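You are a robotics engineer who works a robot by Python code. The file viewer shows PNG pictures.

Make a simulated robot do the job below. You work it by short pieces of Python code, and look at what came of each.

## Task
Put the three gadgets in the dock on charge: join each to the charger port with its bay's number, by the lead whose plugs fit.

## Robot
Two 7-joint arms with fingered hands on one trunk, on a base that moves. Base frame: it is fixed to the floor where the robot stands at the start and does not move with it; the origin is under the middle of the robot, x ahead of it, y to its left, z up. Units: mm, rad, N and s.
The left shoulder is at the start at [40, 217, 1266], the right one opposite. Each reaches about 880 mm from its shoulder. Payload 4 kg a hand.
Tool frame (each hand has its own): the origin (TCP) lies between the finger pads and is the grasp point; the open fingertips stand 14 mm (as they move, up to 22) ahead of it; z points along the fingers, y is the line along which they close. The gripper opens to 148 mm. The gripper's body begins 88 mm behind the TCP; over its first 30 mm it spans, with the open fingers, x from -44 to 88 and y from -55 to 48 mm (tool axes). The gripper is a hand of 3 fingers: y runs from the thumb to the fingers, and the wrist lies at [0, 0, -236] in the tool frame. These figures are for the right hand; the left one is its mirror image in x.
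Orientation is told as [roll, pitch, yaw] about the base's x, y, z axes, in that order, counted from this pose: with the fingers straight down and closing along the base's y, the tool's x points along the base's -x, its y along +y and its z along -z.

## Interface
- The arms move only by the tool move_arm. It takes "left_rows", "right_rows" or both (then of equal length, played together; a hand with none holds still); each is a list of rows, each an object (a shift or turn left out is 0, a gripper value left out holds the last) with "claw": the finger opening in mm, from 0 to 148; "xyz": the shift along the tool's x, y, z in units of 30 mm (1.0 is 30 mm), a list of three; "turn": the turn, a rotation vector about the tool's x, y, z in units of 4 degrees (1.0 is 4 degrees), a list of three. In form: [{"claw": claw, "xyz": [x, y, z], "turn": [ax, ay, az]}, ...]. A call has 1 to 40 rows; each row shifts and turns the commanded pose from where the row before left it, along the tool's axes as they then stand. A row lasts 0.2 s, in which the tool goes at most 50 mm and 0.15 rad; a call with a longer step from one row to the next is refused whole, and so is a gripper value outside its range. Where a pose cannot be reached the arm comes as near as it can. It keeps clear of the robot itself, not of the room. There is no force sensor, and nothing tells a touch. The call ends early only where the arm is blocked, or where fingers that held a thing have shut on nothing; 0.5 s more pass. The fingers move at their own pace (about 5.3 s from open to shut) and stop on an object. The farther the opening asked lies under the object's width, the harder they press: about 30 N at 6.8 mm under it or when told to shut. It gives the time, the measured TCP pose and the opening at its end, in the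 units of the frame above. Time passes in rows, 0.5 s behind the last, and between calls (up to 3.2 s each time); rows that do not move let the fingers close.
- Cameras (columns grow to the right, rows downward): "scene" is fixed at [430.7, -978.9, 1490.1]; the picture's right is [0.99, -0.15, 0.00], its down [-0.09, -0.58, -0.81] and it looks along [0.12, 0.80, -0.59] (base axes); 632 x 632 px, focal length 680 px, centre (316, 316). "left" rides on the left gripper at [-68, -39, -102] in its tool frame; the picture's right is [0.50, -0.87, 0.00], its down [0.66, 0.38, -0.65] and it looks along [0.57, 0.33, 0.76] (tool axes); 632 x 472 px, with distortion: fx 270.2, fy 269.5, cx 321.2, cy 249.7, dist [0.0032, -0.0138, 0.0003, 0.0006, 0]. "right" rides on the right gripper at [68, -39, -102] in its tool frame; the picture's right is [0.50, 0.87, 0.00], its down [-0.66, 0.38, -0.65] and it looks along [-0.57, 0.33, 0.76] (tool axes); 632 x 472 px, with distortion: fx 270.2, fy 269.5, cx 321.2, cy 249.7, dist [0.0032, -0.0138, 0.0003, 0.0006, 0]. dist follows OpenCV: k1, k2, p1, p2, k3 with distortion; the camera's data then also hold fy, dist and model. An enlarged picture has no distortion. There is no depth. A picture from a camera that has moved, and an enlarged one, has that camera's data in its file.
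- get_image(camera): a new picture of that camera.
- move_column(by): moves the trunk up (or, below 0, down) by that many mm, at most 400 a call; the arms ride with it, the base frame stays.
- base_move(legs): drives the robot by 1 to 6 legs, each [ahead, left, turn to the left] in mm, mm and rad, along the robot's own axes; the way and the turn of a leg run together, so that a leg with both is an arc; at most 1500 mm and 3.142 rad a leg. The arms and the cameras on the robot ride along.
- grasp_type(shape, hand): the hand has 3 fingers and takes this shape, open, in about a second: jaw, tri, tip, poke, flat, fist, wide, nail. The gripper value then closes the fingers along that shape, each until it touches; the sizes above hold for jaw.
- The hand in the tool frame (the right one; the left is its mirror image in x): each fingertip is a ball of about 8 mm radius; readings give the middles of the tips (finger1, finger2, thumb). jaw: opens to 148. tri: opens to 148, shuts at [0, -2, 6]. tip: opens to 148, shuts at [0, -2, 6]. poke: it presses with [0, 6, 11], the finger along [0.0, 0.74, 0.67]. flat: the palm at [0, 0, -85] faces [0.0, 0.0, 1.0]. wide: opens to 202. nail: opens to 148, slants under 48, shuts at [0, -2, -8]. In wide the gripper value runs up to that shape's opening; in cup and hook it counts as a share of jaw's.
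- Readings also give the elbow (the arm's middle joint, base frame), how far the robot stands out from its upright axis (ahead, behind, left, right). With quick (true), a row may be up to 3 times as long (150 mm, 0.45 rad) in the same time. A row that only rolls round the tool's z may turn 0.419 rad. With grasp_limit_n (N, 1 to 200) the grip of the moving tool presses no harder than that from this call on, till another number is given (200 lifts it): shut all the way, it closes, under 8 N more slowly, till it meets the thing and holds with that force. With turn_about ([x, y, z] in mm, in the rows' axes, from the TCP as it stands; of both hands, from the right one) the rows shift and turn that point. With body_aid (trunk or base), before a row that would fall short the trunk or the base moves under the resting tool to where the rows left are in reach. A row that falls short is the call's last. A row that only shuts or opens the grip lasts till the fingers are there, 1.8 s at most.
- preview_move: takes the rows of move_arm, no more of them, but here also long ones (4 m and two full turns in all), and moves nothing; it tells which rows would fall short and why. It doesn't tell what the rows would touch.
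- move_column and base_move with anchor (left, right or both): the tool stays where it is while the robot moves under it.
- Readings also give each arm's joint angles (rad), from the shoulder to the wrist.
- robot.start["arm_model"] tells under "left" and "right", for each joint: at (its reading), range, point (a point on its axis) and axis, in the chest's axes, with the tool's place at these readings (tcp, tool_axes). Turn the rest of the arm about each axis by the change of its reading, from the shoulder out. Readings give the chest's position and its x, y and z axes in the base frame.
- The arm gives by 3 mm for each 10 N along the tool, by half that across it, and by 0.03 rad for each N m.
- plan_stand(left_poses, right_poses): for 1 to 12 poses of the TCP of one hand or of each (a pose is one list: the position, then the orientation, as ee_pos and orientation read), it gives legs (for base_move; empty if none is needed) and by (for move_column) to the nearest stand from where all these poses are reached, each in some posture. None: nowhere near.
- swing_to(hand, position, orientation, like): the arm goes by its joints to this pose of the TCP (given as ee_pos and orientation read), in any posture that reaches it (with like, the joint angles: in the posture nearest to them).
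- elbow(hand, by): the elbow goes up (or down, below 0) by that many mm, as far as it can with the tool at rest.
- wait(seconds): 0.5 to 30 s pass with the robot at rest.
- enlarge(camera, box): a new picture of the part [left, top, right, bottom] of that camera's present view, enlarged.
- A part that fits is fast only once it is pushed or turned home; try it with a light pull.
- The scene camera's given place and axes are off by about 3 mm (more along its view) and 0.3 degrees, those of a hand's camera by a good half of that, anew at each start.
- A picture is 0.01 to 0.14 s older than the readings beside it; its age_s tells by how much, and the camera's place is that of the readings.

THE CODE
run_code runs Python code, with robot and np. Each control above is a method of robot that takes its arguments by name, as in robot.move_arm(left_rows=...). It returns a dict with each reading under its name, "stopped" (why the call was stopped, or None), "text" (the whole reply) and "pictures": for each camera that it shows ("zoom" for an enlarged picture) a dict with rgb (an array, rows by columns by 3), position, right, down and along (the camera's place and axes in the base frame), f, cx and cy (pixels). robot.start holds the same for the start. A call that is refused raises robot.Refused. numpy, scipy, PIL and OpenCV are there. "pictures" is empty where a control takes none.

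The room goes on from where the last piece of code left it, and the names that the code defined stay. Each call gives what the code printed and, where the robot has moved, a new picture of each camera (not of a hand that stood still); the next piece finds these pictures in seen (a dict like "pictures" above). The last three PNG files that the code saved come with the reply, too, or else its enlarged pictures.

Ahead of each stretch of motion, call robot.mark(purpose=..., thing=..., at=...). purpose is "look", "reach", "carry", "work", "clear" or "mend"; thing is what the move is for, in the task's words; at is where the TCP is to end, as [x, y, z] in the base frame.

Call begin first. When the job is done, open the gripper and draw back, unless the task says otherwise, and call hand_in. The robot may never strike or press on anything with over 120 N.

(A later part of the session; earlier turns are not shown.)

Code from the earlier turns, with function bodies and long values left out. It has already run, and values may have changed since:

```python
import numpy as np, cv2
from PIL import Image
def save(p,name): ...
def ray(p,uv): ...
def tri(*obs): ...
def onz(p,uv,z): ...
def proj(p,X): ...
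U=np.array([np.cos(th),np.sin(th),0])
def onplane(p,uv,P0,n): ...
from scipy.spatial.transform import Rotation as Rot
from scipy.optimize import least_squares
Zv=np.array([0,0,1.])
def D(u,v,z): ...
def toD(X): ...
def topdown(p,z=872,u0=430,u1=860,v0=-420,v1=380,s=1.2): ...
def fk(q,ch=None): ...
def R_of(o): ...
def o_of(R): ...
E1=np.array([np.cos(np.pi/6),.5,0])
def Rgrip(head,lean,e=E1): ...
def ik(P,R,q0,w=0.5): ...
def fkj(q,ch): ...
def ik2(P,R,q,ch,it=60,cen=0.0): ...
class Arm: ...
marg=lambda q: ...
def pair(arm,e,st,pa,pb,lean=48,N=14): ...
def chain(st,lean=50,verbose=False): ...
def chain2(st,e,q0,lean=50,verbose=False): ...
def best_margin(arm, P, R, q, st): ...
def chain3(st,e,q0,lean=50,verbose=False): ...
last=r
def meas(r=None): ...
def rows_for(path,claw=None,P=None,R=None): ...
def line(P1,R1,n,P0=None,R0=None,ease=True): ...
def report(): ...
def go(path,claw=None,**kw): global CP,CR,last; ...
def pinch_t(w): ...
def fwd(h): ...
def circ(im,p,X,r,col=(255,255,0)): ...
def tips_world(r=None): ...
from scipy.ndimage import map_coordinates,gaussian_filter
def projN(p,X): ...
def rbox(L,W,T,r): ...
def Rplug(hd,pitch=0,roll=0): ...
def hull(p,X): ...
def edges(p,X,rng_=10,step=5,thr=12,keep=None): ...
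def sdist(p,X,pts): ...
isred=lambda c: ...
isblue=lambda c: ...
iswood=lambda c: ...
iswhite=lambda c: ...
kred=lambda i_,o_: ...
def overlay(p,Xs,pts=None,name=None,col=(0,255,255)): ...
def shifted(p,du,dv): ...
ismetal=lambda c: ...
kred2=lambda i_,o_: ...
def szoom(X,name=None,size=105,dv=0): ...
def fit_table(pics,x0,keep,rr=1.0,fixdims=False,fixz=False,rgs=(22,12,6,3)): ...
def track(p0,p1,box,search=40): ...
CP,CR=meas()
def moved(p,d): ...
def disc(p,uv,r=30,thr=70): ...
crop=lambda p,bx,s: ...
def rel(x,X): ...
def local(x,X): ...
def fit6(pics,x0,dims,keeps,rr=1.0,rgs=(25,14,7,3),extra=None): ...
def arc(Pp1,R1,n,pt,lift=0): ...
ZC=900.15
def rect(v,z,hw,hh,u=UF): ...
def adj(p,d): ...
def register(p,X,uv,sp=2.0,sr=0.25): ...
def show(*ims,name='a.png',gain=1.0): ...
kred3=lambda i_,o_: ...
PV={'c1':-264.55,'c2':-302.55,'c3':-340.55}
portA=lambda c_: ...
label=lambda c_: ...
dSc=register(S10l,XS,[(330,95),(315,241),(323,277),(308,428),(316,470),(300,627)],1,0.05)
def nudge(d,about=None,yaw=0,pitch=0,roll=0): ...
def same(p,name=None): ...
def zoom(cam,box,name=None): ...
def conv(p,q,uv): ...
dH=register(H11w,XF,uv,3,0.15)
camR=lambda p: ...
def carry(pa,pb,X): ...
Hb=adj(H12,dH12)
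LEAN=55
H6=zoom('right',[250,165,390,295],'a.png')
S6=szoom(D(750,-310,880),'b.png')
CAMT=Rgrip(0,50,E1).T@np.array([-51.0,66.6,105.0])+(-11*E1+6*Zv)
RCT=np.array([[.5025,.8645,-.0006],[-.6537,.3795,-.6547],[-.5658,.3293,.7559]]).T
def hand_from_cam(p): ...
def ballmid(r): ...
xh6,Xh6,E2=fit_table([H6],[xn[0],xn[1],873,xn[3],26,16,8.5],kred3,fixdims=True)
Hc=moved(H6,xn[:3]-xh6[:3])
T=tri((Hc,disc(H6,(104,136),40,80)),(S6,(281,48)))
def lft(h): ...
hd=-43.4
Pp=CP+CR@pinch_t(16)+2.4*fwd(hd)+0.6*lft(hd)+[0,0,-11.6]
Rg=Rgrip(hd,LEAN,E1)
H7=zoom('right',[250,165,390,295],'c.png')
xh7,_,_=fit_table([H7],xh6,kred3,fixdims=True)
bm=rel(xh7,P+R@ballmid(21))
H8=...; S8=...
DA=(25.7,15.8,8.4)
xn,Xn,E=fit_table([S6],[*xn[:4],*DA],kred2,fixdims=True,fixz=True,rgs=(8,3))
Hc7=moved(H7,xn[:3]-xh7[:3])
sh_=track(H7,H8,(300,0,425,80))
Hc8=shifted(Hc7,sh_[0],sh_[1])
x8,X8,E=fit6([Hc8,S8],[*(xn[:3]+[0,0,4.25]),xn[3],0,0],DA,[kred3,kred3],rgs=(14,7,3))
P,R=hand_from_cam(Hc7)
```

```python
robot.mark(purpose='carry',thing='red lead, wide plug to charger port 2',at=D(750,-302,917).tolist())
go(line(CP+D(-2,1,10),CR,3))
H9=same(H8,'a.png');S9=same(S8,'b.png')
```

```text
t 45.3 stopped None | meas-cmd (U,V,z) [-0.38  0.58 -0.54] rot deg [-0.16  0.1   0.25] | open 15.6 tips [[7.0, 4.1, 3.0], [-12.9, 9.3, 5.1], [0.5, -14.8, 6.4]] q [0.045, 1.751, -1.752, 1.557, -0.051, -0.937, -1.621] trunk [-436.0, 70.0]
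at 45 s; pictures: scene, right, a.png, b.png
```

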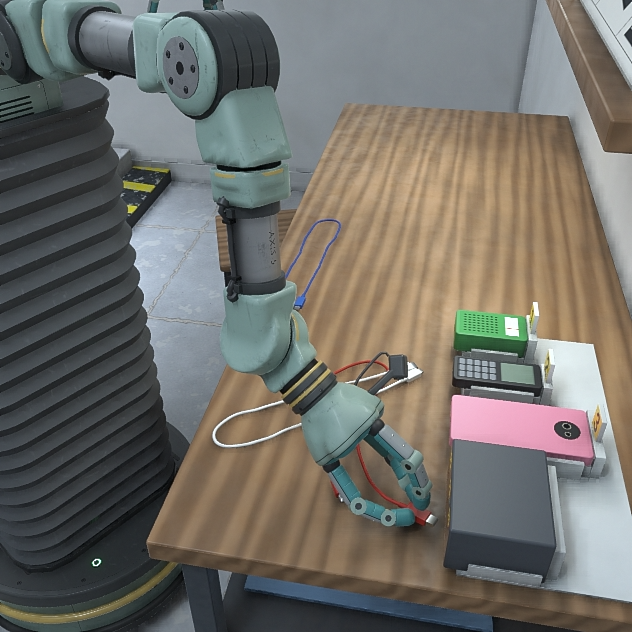

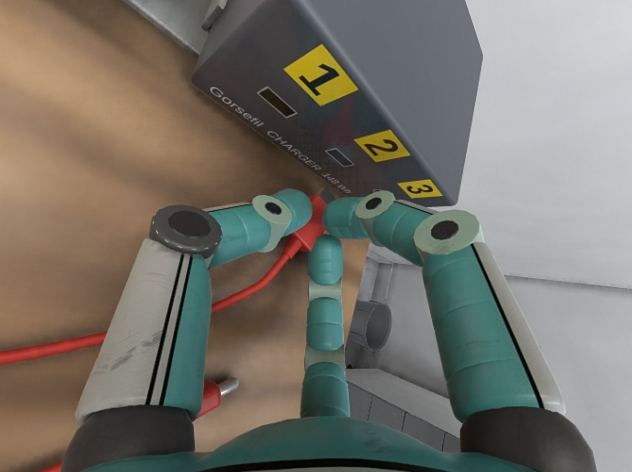

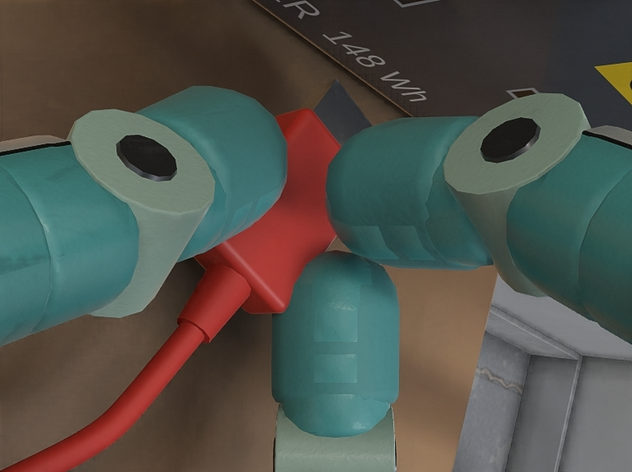

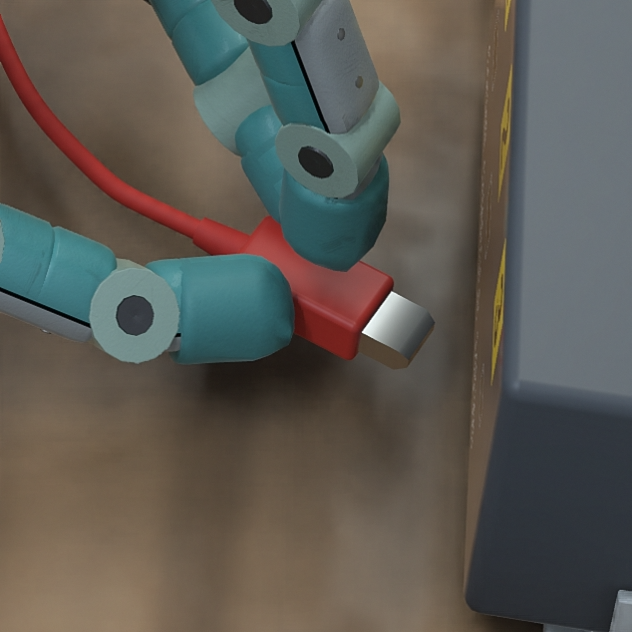

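```python
Rt=Rot.from_rotvec(np.radians(4)*U).as_matrix()@Rgrip(-20,LEAN,E1)
go(arc(D(742,-303.4,906),Rt,7,pinch_t(16)))
def quad_corners(p,X,feat,rng_=14):
    # refine the 4 edges of a projected rectangle; returns edge points and normals
    vs=projN(p,np.array(X));cen=vs.mean(0);im=gaussian_filter(feat(p['rgb'].astype(float)),0.7);out=[]
    for k_ in range(4):
        a_,b_=vs[k_],vs[(k_+1)%4];L=np.linalg.norm(b_-a_);t=(b_-a_)/L;nrm=np.array([t[1],-t[0]]);nrm*=np.sign(nrm@(a_-cen))
        for s in np.arange(0.12*L,0.88*L,5):
            ks=np.arange(-rng_-3,rng_+3.1,0.25);q=a_+t*s+ks[:,None]*nrm
            if q.min()<1 or q[:,0].max()>im.shape[1]-1 or q[:,1].max()>im.shape[0]-1: continue
            v=map_coordinates(im,[q[:,1]-.5,q[:,0]-.5],order=1);g_=v[:-8]-v[8:];j_=g_.argmax()
            qo=q[j_+4]+3*nrm;co=p['rgb'][int(np.clip(qo[1],0,im.shape[0]-1)),int(np.clip(qo[0],0,im.shape[1]-1))].astype(int)
            if g_[j_]>35 and co[1]-co[0]<9: out.append((k_,q[j_+4]))
    return out
yel=lambda c:(c[...,0]+c[...,1])/2-c[...,2]
def reg_labels(pics,d0,names=('c1','c2','c3'),sp=4,sr=0.3):
    d=np.array(d0,float)
    for rg in (22,6,3):
        obs=[(p,np.array(label(c_)),quad_corners(adj(p,d),label(c_),yel,rg)) for p in pics for c_ in names]
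        def res(d):
            o=[]
            for p,X,E in obs:
                if not E: continue
                vs=projN(adj(p,d),X)
                for k_,q in E:
                    t=vs[(k_+1)%4]-vs[k_];t/=np.linalg.norm(t);w_=q-vs[k_];o.append(0.5*(t[0]*w_[1]-t[1]*w_[0]))
            return np.r_[o,(d[:3]-d0[:3])/sp,(d[3:]-d0[3:])/sr]
        s=least_squares(res,d,loss='soft_l1',f_scale=max(0.5,rg/6));d=s.x
    print('labels',[len(o[2]) for o in obs],'rms',round(2*np.sqrt(np.mean(s.fun[:-6]**2)),2),toD(d[:3]),d[3:]);return d
D0=np.r_[D(2.8,-2.8,-5.5),-0.05,-0.4,0.3]
def look_c(cn='c2',zc=905):
    global Hb,Sb,dH
    Hw=zoom('right',[285,60,445,290]);Hz=zoom('right',[275,160,380,265]);Sz=szoom(D(765,PV[cn],zc),size=90)
    dH=reg_labels([Hw],D0);Hb=adj(Hz,dH);Sb=adj(Sz,dSc)
    save(Hz,'a.png');save(Sz,'b.png');return Hw
Hw=look_c()
x11,X11,E=fit6([Hb,Sb],[*D(766,-302.5,900.5),-19,1,0],DA,[kred3,kred3]);print(toD(x11[:3]))
show(overlay(Hb,[X11,np.array(portA('c2'))],E[0]),overlay(Sb,[X11,np.array(portA('c2'))],E[1]),name='c.png')
```

```text
t 47.1 stopped None | meas-cmd (U,V,z) [-0.68  0.72  0.52] rot deg [-0.05  0.03 -0.01] | open 13.8 tips [[7.0, 4.1, 3.0], [-13.8, 7.8, 6.1], [0.5, -14.8, 6.4]] q [0.093, 1.709, -2.068, 1.393, -0.6, -1.203, -1.07] trunk [-436.0, 70.0]
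labels [50, 35, 0] rms 0.2 [ 2.57 -2.51 -5.72] [-0.13 -0.45  0.31]
[ 622.86 -536.13  899.84  -21.94    4.12    5.09] [42, 43] [1.6, 1.56]
[ 763.47 -304.14  899.84]
at 47 s; pictures: scene, right, a.png, b.png, c.png
```

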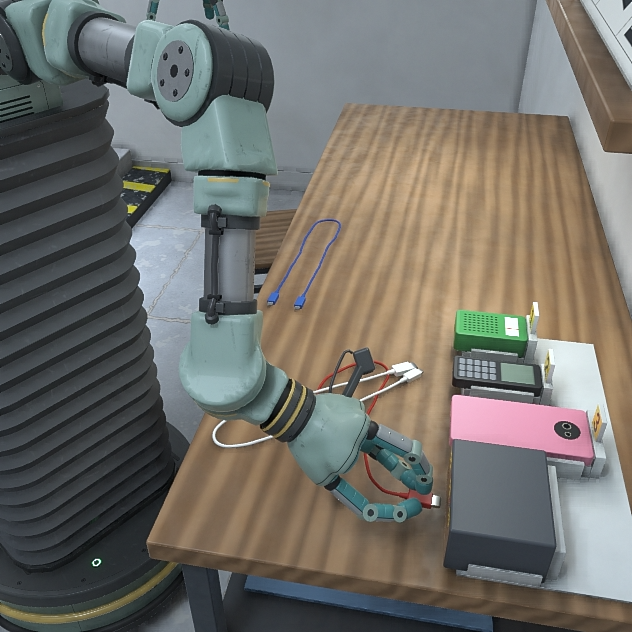

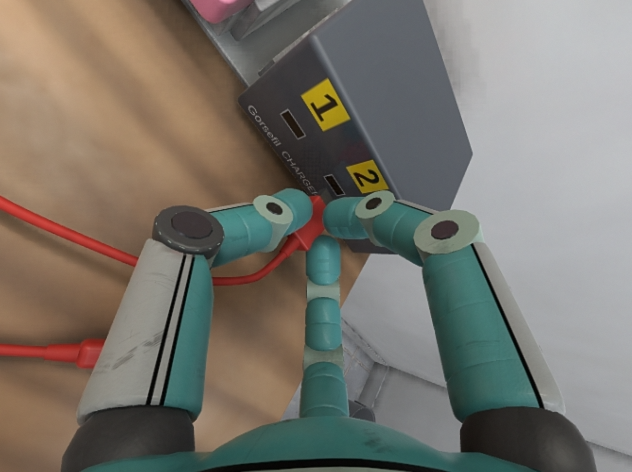

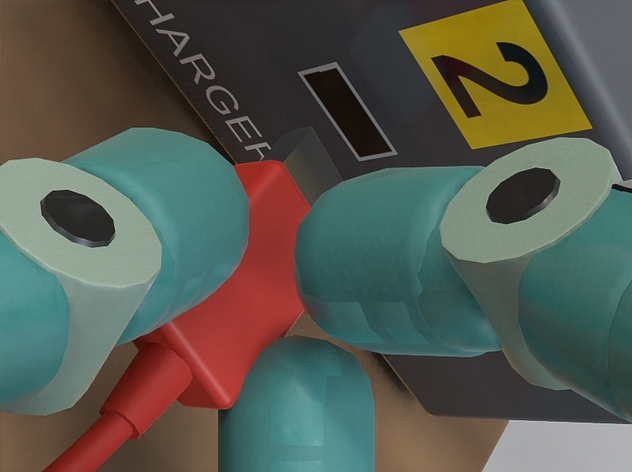

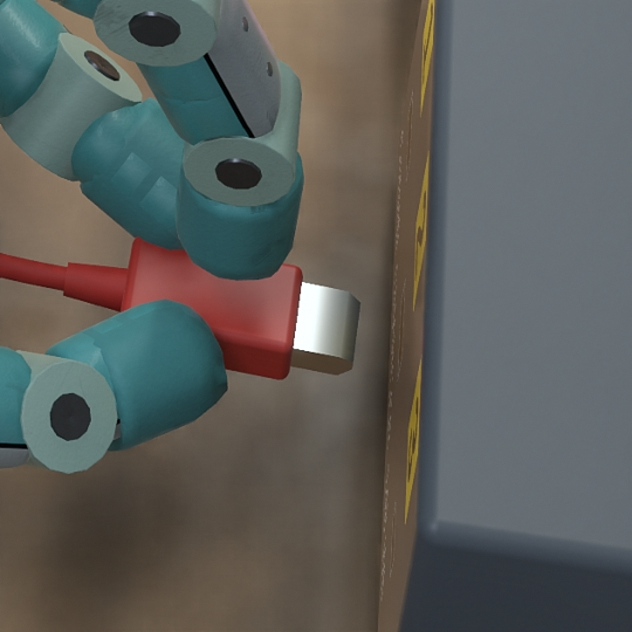

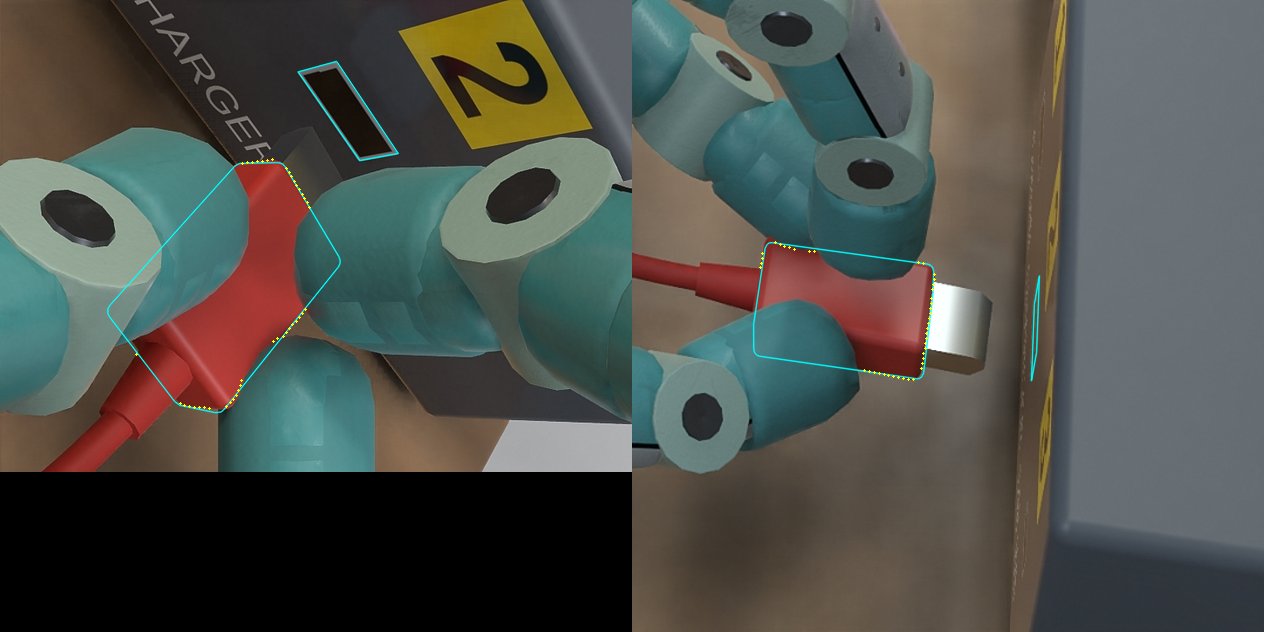

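```python
def feats(*items):
    out=[]
    for nm,uh,us in items:
        T=tri((Hb,uh),(Sb,us));print(nm,toD(T[0]),T[1]);out.append(toD(T[0]))
    return out
feats(('rear-left',(284,163),(301,283)),('tip-left',(312,126),(361,301)),('boot',(119,424),(66,279)))
x11,X11,E=fit6([Hb,Sb],x11,DA,[kred3,kred3],rgs=(7,3),extra=[(Hb,(284,163),(0,6,2.25)),(Sb,(301,283),(0,6,2.25)),(Sb,(293,349),(0,-6,2.25)),(Sb,(291,366),(0,-6,-2.25)),(Hb,(312,126),(9,5.5,0.85)),(Sb,(361,301),(9,5.5,0.85)),(Hb,(119,424),(-35.2,0,0)),(Sb,(66,279),(-35.2,0,0))]);print(toD(x11[:3]),toD(x11[:3]+Rplug(*x11[3:])@[9,0,0]))
```

```text
rear-left [ 764.15 -298.24  902.42] [0.65, 0.65]
tip-left [ 772.89 -299.12  900.78] [0.02, 0.02]
boot [ 728.45 -301.96  899.42] [0.18, 0.18]
[ 622.93 -536.02  899.37  -22.45    0.13    6.26] [41, 37] [1.43, 1.21]
[ 763.5  -304.01  899.37] [ 772.49 -304.56  899.39]
at 47 s; pictures: none, as the robot has not moved
```

```python
robot.mark(purpose='work',thing='red lead, wide plug into charger port 2',at=(CP+D(16,2,0.5)).tolist())
go(line(*nudge((4.3,2.05,0.55),D(772.7,-304.6,899.6),yaw=3,roll=-3.5),3))
Hp,Sp=Hb,Sb;Hw=look_c()
x11,X11,E=fit6([Hb,Sb],[*D(768,-302.5,900.2),-19,1,0],DA,[kred3,kred3]);print(toD(x11[:3]))
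show(overlay(Hb,[X11,np.array(portA('c2'))],E[0]),overlay(Sb,[X11,np.array(portA('c2'))],E[1]),name='c.png')
```

```text
t 48.2 stopped None | meas-cmd (U,V,z) [-0.45 -0.63  1.03] rot deg [ 0.13 -0.22  0.04] | open 13.8 tips [[7.0, 4.1, 3.0], [-14.6, 8.2, 6.2], [0.5, -14.8, 6.4]] q [0.082, 1.702, -2.061, 1.374, -0.611, -1.206, -1.127] trunk [-436.0, 70.0]
labels [50, 24, 4] rms 0.27 [ 2.28 -3.39 -5.4 ] [-0.1  -0.46  0.27]
[ 627.64 -536.67  900.4   -18.67    4.67    3.09] [43, 48] [1.83, 1.64]
[ 768.16 -303.09  900.4 ]
at 48 s; pictures: scene, right, a.png, b.png, c.png
```

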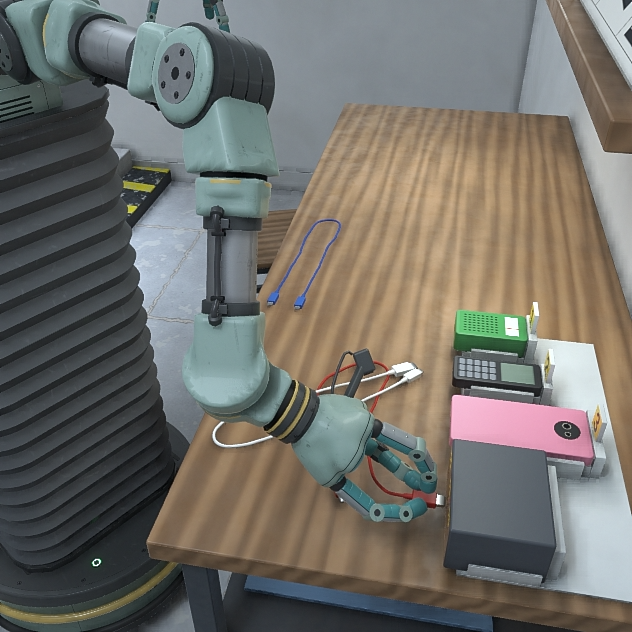

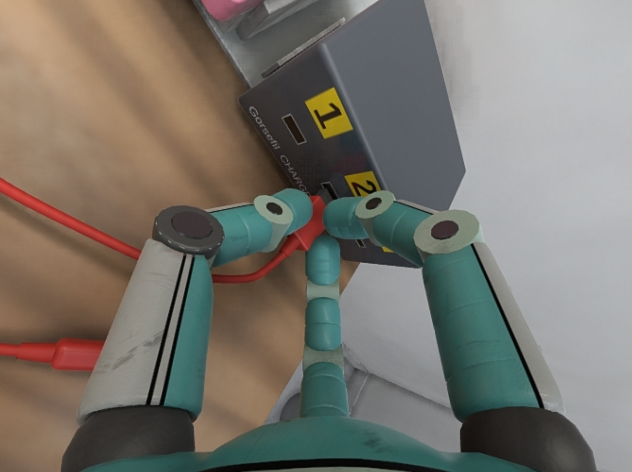

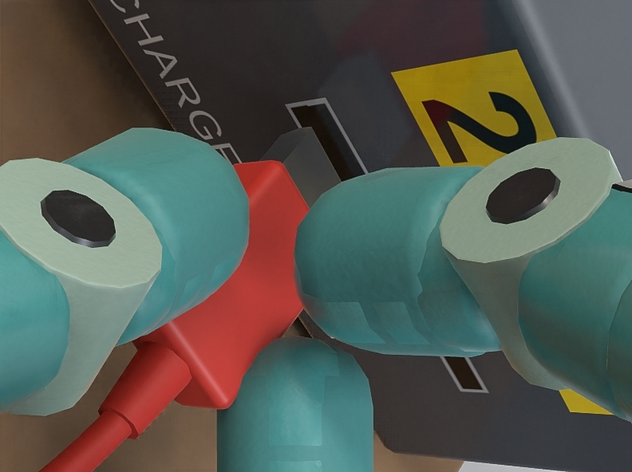

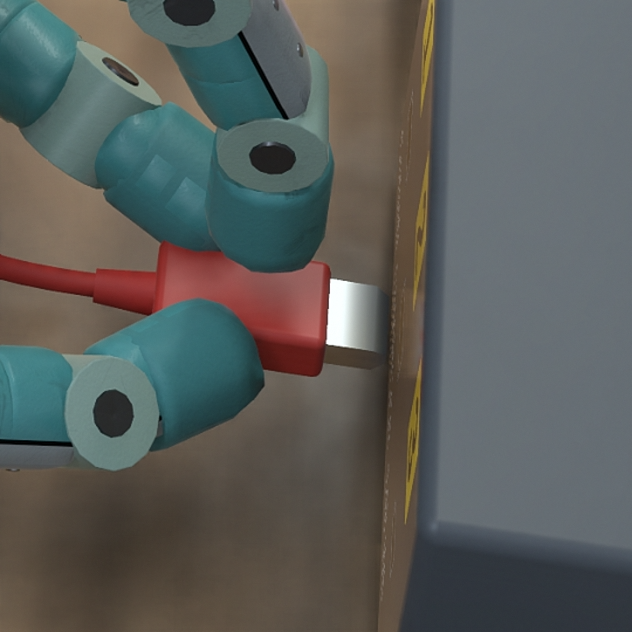

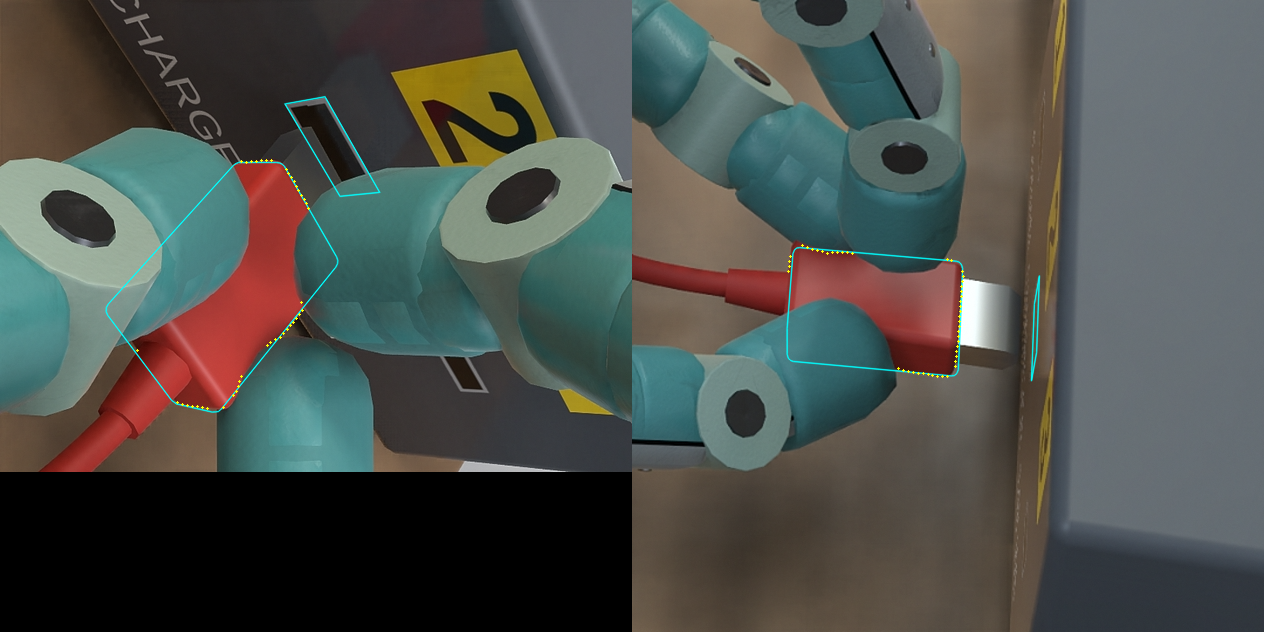

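```python
F=feats(('rear-left',(284,163),(330,278)),('tip-left',(311,127),(390,292)),('boot',(118,424),(95,286)))
tipc=F[1]-[0,5.5,0.85];dV=PV['c2']-tipc[1];dz=ZC-tipc[2];print(dV,dz)
if abs(dV)<1.3 and abs(dz)<1.3:
    go([(CP+D(1.2,dV,dz),CR),(CP+D(2.8,dV,dz),CR),(CP+D(4.6,dV,dz),CR)])
    Hp,Sp=Hb,Sb;Hw=look_c();print(track(Hp,Hb,(100,340,235,445)),track(Sp,Sb,(270,275,345,385),60))
```

```text
rear-left [ 768.37 -296.99  903.01] [0.6, 0.6]
tip-left [ 776.98 -297.41  901.59] [0.15, 0.15]
boot [ 732.95 -302.84  899.86] [0.2, 0.2]
0.36215700297549347 -0.5929875462234122
t 49.1 stopped None | meas-cmd (U,V,z) [-1.4   0.68  0.12] rot deg [ 0.13 -0.22  0.15] | open 14.5 tips [[7.0, 4.1, 3.0], [-13.3, 8.3, 5.8], [0.5, -14.8, 6.4]] q [0.082, 1.696, -2.054, 1.354, -0.621, -1.187, -1.126] trunk [-436.0, 70.0]
labels [50, 19, 12] rms 0.25 [ 2.82 -3.31 -6.2 ] [-0.07 -0.45  0.26]
[-0.68  2.29  0.95] [24.94  1.58  0.97]
at 49 s; pictures: scene, right, a.png, b.png
```

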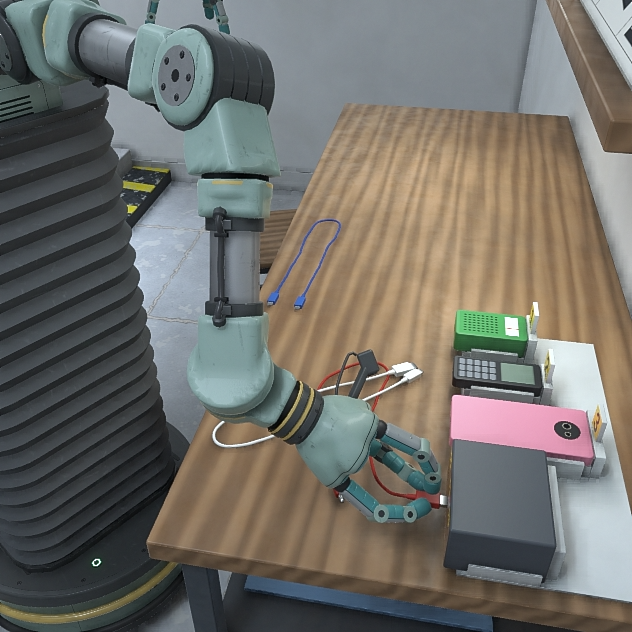

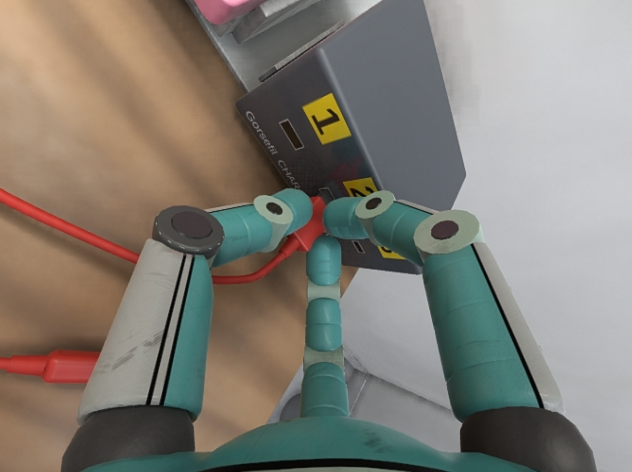

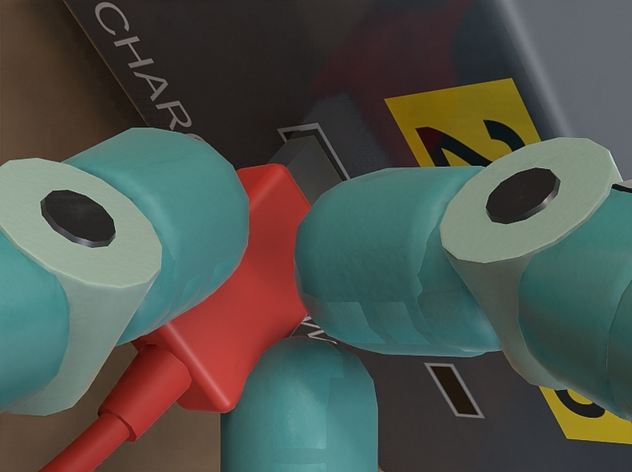

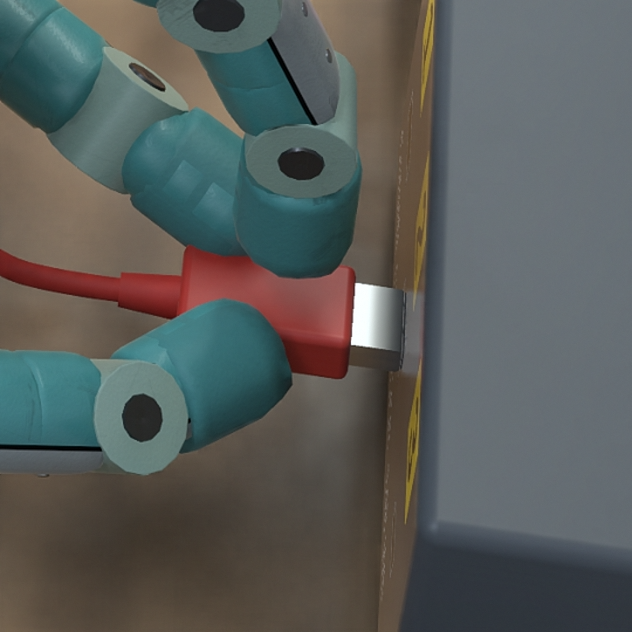

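```python
go([(CP+D(1.2,0,0.5),CR),(CP+D(2.5,0,0.6),CR),(CP+D(4,0,0.6),CR)])
Hp,Sp=Hb,Sb;Hw=look_c();print(track(Hp,Hb,(100,340,235,445)),track(Sp,Sb,(295,280,365,385),60),track(Sp,Sb,(250,120,350,200),60))
```

```text
t 50.2 stopped None | meas-cmd (U,V,z) [-2.55 -0.24  0.42] rot deg [ 0.18 -0.16  0.18] | open 14.6 tips [[7.0, 4.1, 3.0], [-13.3, 7.8, 5.3], [0.5, -14.8, 6.4]] q [0.082, 1.696, -2.049, 1.342, -0.632, -1.173, -1.122] trunk [-436.0, 70.0]
labels [46, 17, 16] rms 0.27 [ 1.55 -3.21 -6.25] [-0.14 -0.44  0.33]
[-1.87  4.39  0.98] [12.7  -0.61  0.98] [18.6  -0.22  0.99]
at 50 s; pictures: scene, a.png, b.png
```

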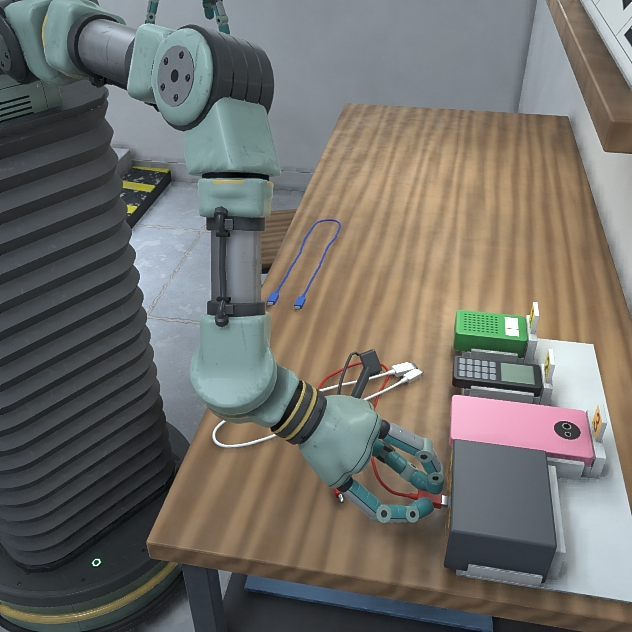

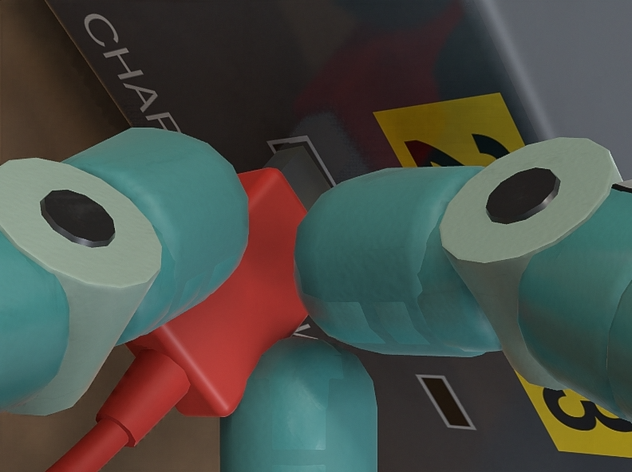

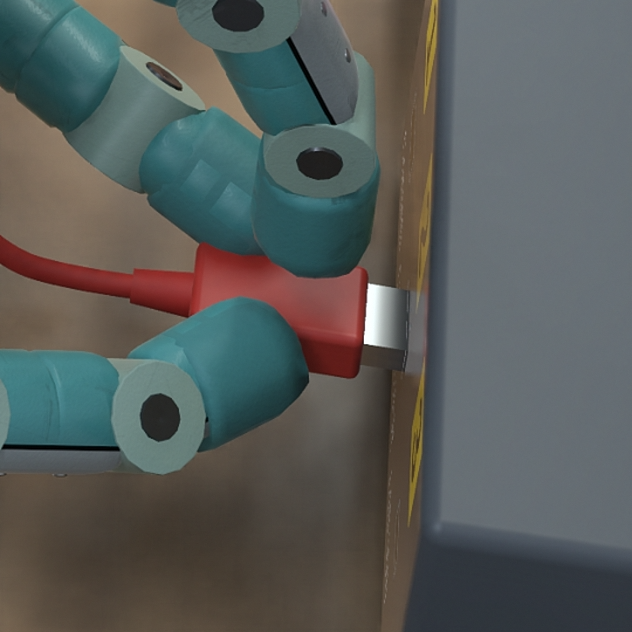

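```python
zz=zoom('right',[305,175,350,209]);Image.fromarray(np.clip(zz['rgb'].astype(float)*2.2,0,255).astype(np.uint8)).save('a.png')
zs=szoom(D(775,-302.5,900),size=36);save(zs,'b.png')
F=feats(('rear-left',(281,172),(368,284)),('boot',(115,432),(133,286)))
print(track(Sp,Sb,(405,380,470,560),20),track(Sp,Sb,(410,10,470,140),20))
```

```text
rear-left [ 773.92 -296.64  902.17] [0.27, 0.27]
boot [ 738.32 -301.99  899.88] [0.18, 0.18]
[ 3.76 -0.89  0.99] [3.12 2.2  0.98]
at 50 s; pictures: a.png, b.png
```

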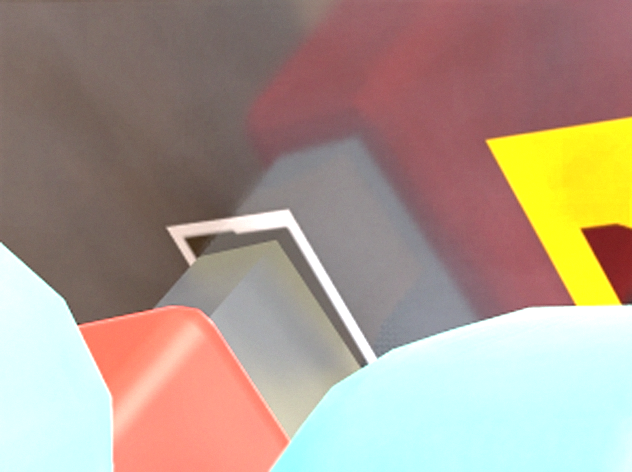

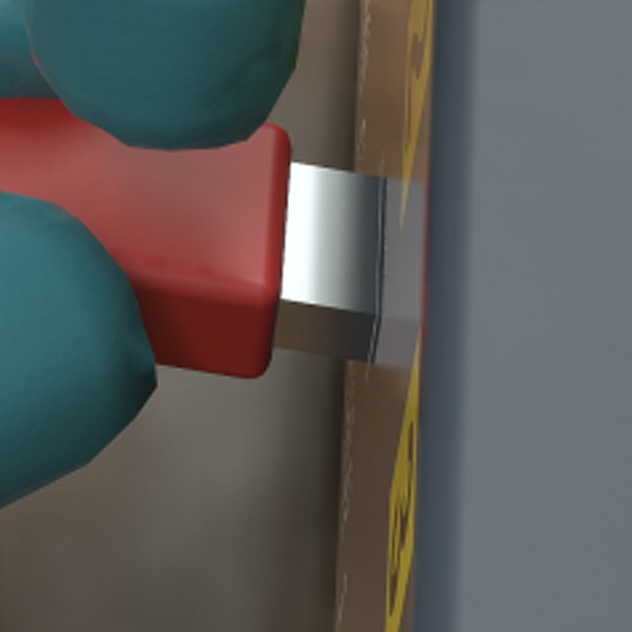

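```python
go([(CP,CR),(CP+D(1.5,0,0),CR),(CP+D(3,0,0),CR),(CP+D(4.5,0,0),CR)],claw=8,grasp_limit_n=8)
Hp,Sp=Hb,Sb;Hw=look_c();print(track(Hp,Hb,(100,340,235,445)),track(Sp,Sb,(325,280,378,385),60),track(Sp,Sb,(110,365,210,470),60),track(Sp,Sb,(405,400,470,560),20))
```

```text
t 51.4 stopped None | meas-cmd (U,V,z) [-3.89  0.43  0.52] rot deg [0.08 0.15 0.11] | open 14.1 tips [[3.4, 1.9, 1.1], [-13.3, 7.8, 5.3], [0.5, -14.8, 6.4]] q [0.082, 1.693, -2.042, 1.326, -0.646, -1.154, -1.117] trunk [-436.0, 70.0]
labels [49, 12, 14] rms 0.22 [ 1.75 -2.1  -5.97] [-0.12 -0.42  0.33]
[-5.18  5.45  0.95] [14.62  2.61  0.97] [20.01  3.68  0.99] [0.   0.12 1.  ]
at 51 s; pictures: scene, a.png, b.png
```

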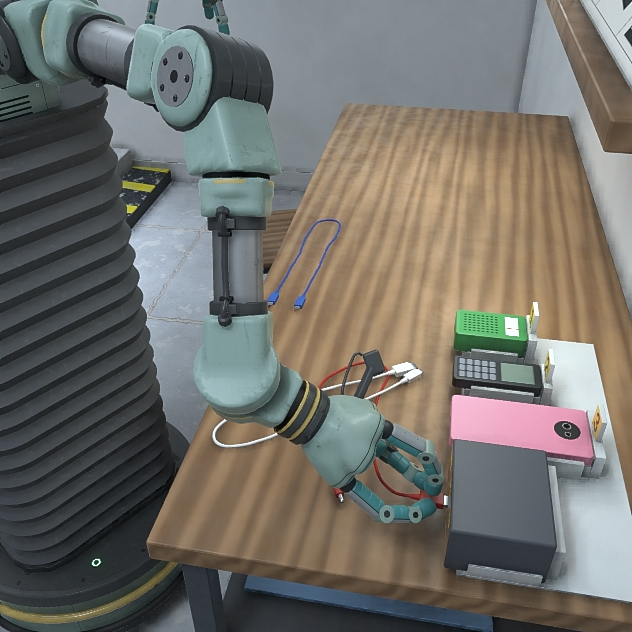

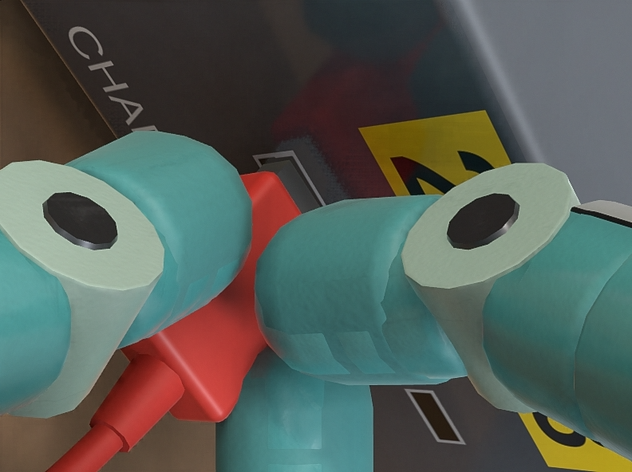

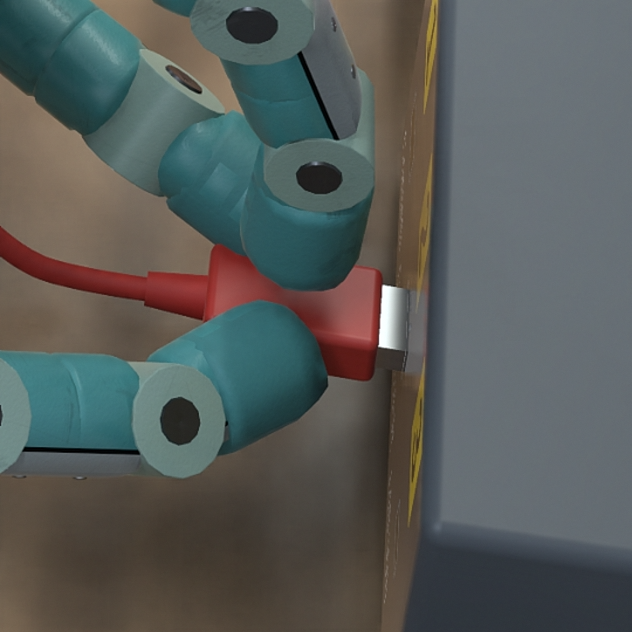

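```python
go([(CP+D(k_,0,0),CR) for k_ in(1.7,3.4,5,6.5)])
Hp,Sp=Hb,Sb;Hw=look_c();print(track(Hp,Hb,(100,340,235,445)),track(Sp,Sb,(340,290,388,385),60),track(Sp,Sb,(130,365,230,470),60),track(Sp,Sb,(405,400,470,560),20))
zs=szoom(D(775,-302.5,900),'c.png',size=36)
```

```text
t 52.6 stopped None | meas-cmd (U,V,z) [-7.06 -0.65  1.22] rot deg [0.08 0.15 0.11] | open 14.2 tips [[3.4, 1.9, 1.1], [-13.3, 7.8, 5.3], [-0.1, -13.7, 6.4]] q [0.08, 1.689, -2.035, 1.304, -0.665, -1.129, -1.11] trunk [-436.0, 70.0]
labels [46, 0, 20] rms 0.2 [ 1.89 -1.69 -6.65] [-0.16 -0.42  0.32]
[-1.27  5.24  0.96] [9.28 1.86 0.54] [36.18  5.95  1.  ] [-0.01  0.06  0.99]
at 53 s; pictures: scene, right, a.png, b.png, c.png
```

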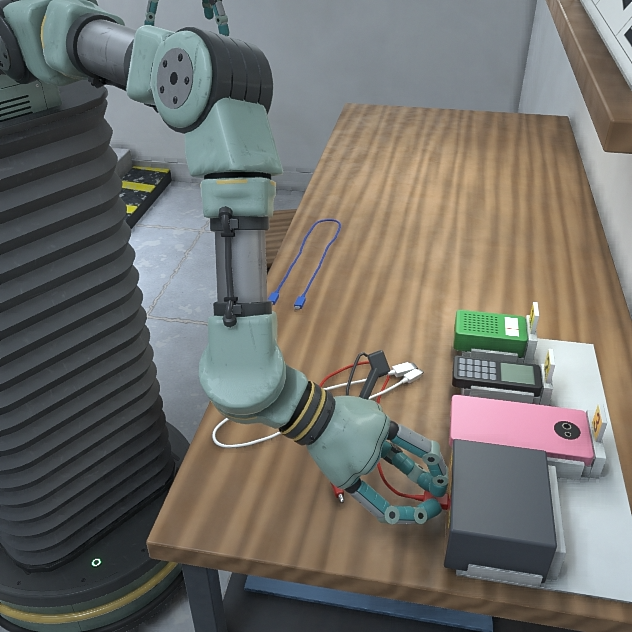

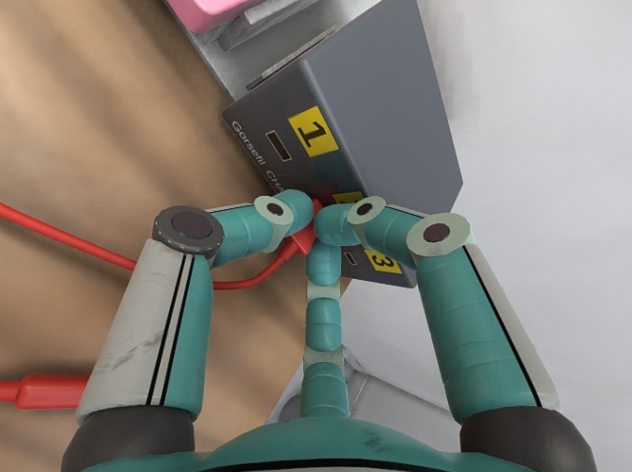

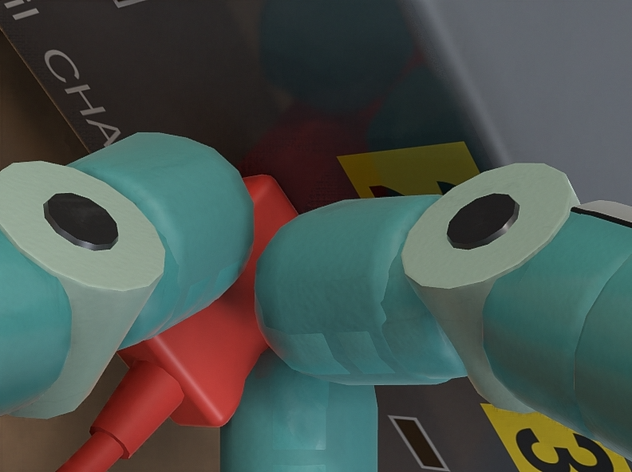

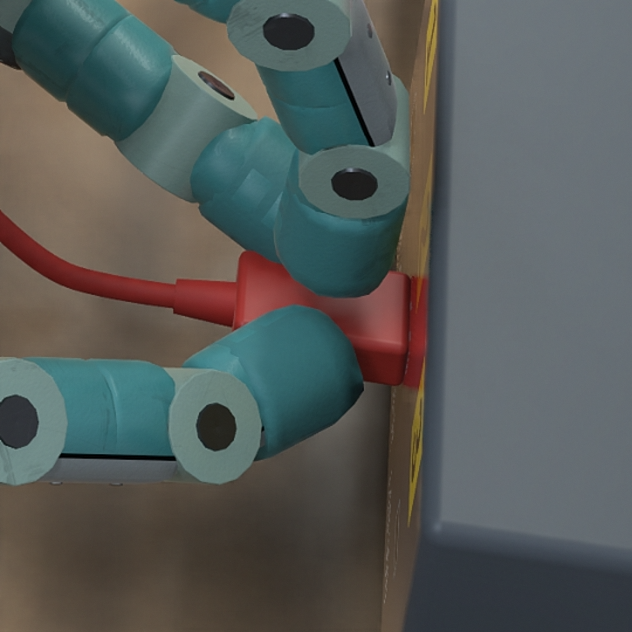

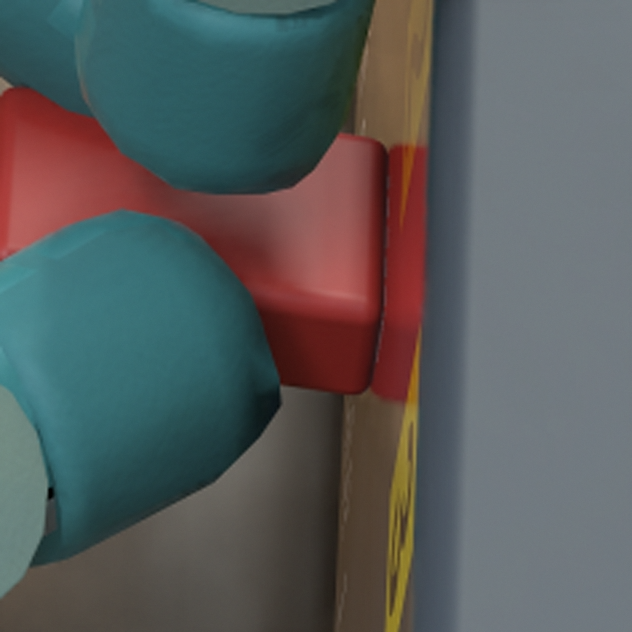

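```python
go([(CP+D(-k_,0,0),CR) for k_ in(3,5.5,7)])
Hp,Sp=Hb,Sb;Hw=look_c();print('plug in hand',track(Hp,Hb,(100,340,235,445)),'boot',track(Sp,Sb,(165,250,260,325),40),'finger',track(Sp,Sb,(165,375,265,480),60),'charger',track(Sp,Sb,(405,400,470,560),20))
zs=szoom(D(775,-302.5,900),'c.png',size=36)
```

```text
t 53.5 stopped None | meas-cmd (U,V,z) [ 0.11  1.   -0.48] rot deg [0.21 0.03 0.17] | open 14.0 tips [[3.4, 1.9, 1.1], [-13.8, 9.6, 6.4], [0.0, -13.6, 5.3]] q [0.08, 1.698, -2.033, 1.33, -0.646, -1.145, -1.126] trunk [-436.0, 70.0]
labels [46, 0, 19] rms 0.2 [ 2.22 -2.57 -6.21] [-0.1  -0.43  0.28]
plug in hand [11.77 -3.89  0.92] boot [-0.86 -0.6   0.93] finger [-8.57 -6.42  0.98] charger [-0.   -0.03  1.  ]
at 54 s; pictures: scene, a.png, b.png, c.png
```

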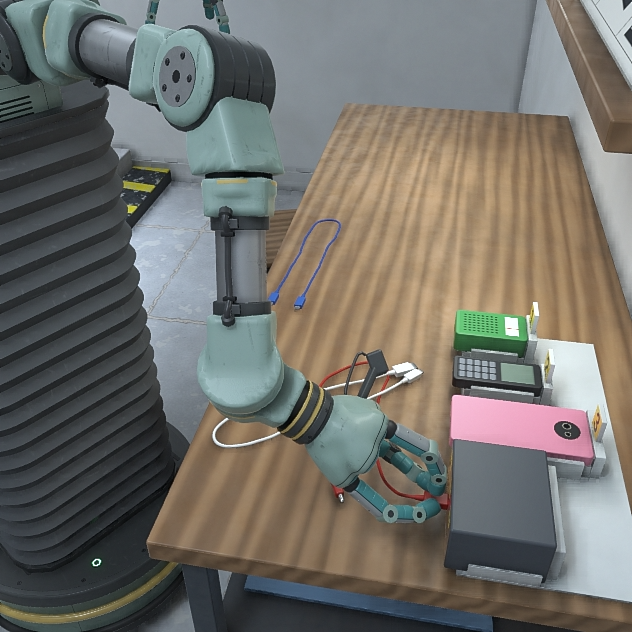

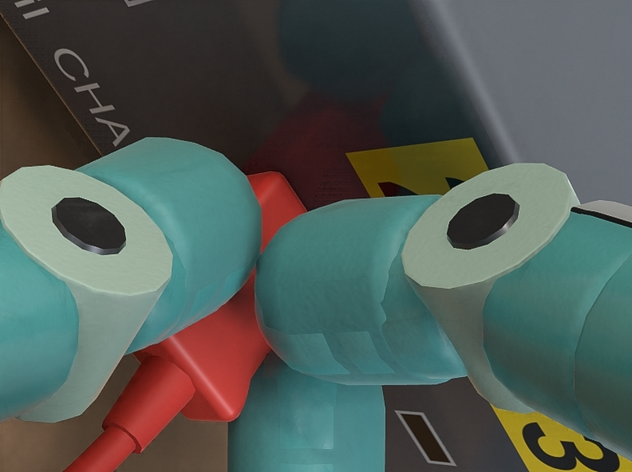

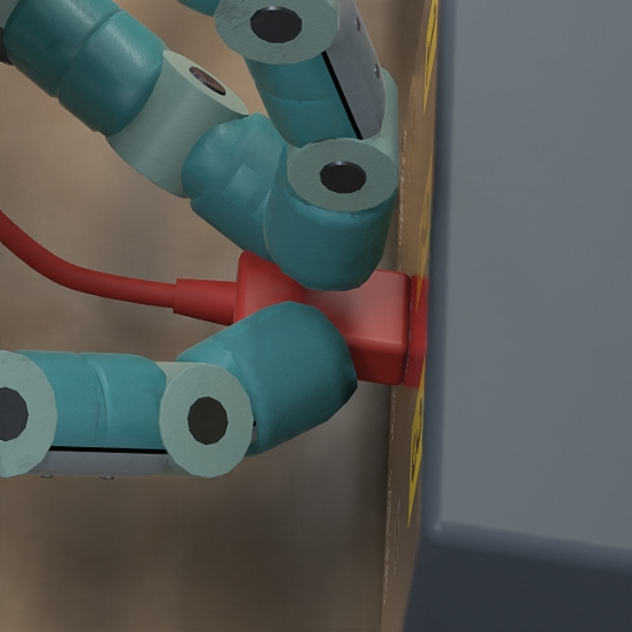

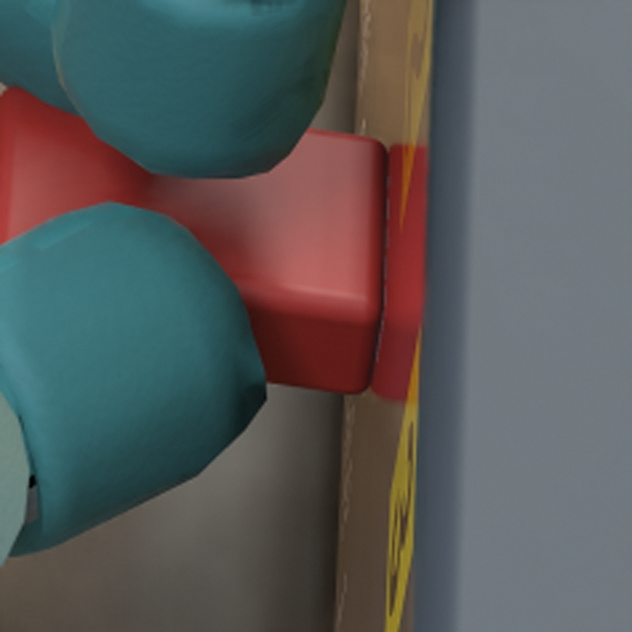

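```python
go([(CP+D(-1.6,0,0),CR)])
Hp,Sp=Hb,Sb;Hw=look_c();print('plug in hand',track(Hp,Hb,(100,340,235,445)),'boot',track(Sp,Sb,(165,250,260,325),40),'finger',track(Sp,Sb,(165,375,265,480),60),'charger',track(Sp,Sb,(405,400,470,560),20))
Sx=zoom('scene',[305,455,375,525],'a.png');Hx=zoom('right',[0,335,140,440],'c.png')
```

```text
t 54.0 stopped None | meas-cmd (U,V,z) [ 1.21  0.93 -0.68] rot deg [ 0.06 -0.05 -0.05] | open 13.9 tips [[3.4, 1.9, 1.1], [-13.8, 9.6, 6.4], [0.0, -13.6, 5.3]] q [0.08, 1.696, -2.035, 1.33, -0.644, -1.15, -1.126] trunk [-436.0, 70.0]
labels [46, 1, 17] rms 0.21 [ 2.71 -1.74 -6.72] [-0.08 -0.43  0.28]
plug in hand [ 1.86 -2.63  0.98] boot [-0.76  0.45  0.98] finger [-2.77  0.3   0.99] charger [-0.01 -0.04  1.  ]
at 54 s; pictures: scene, b.png, a.png, c.png
```

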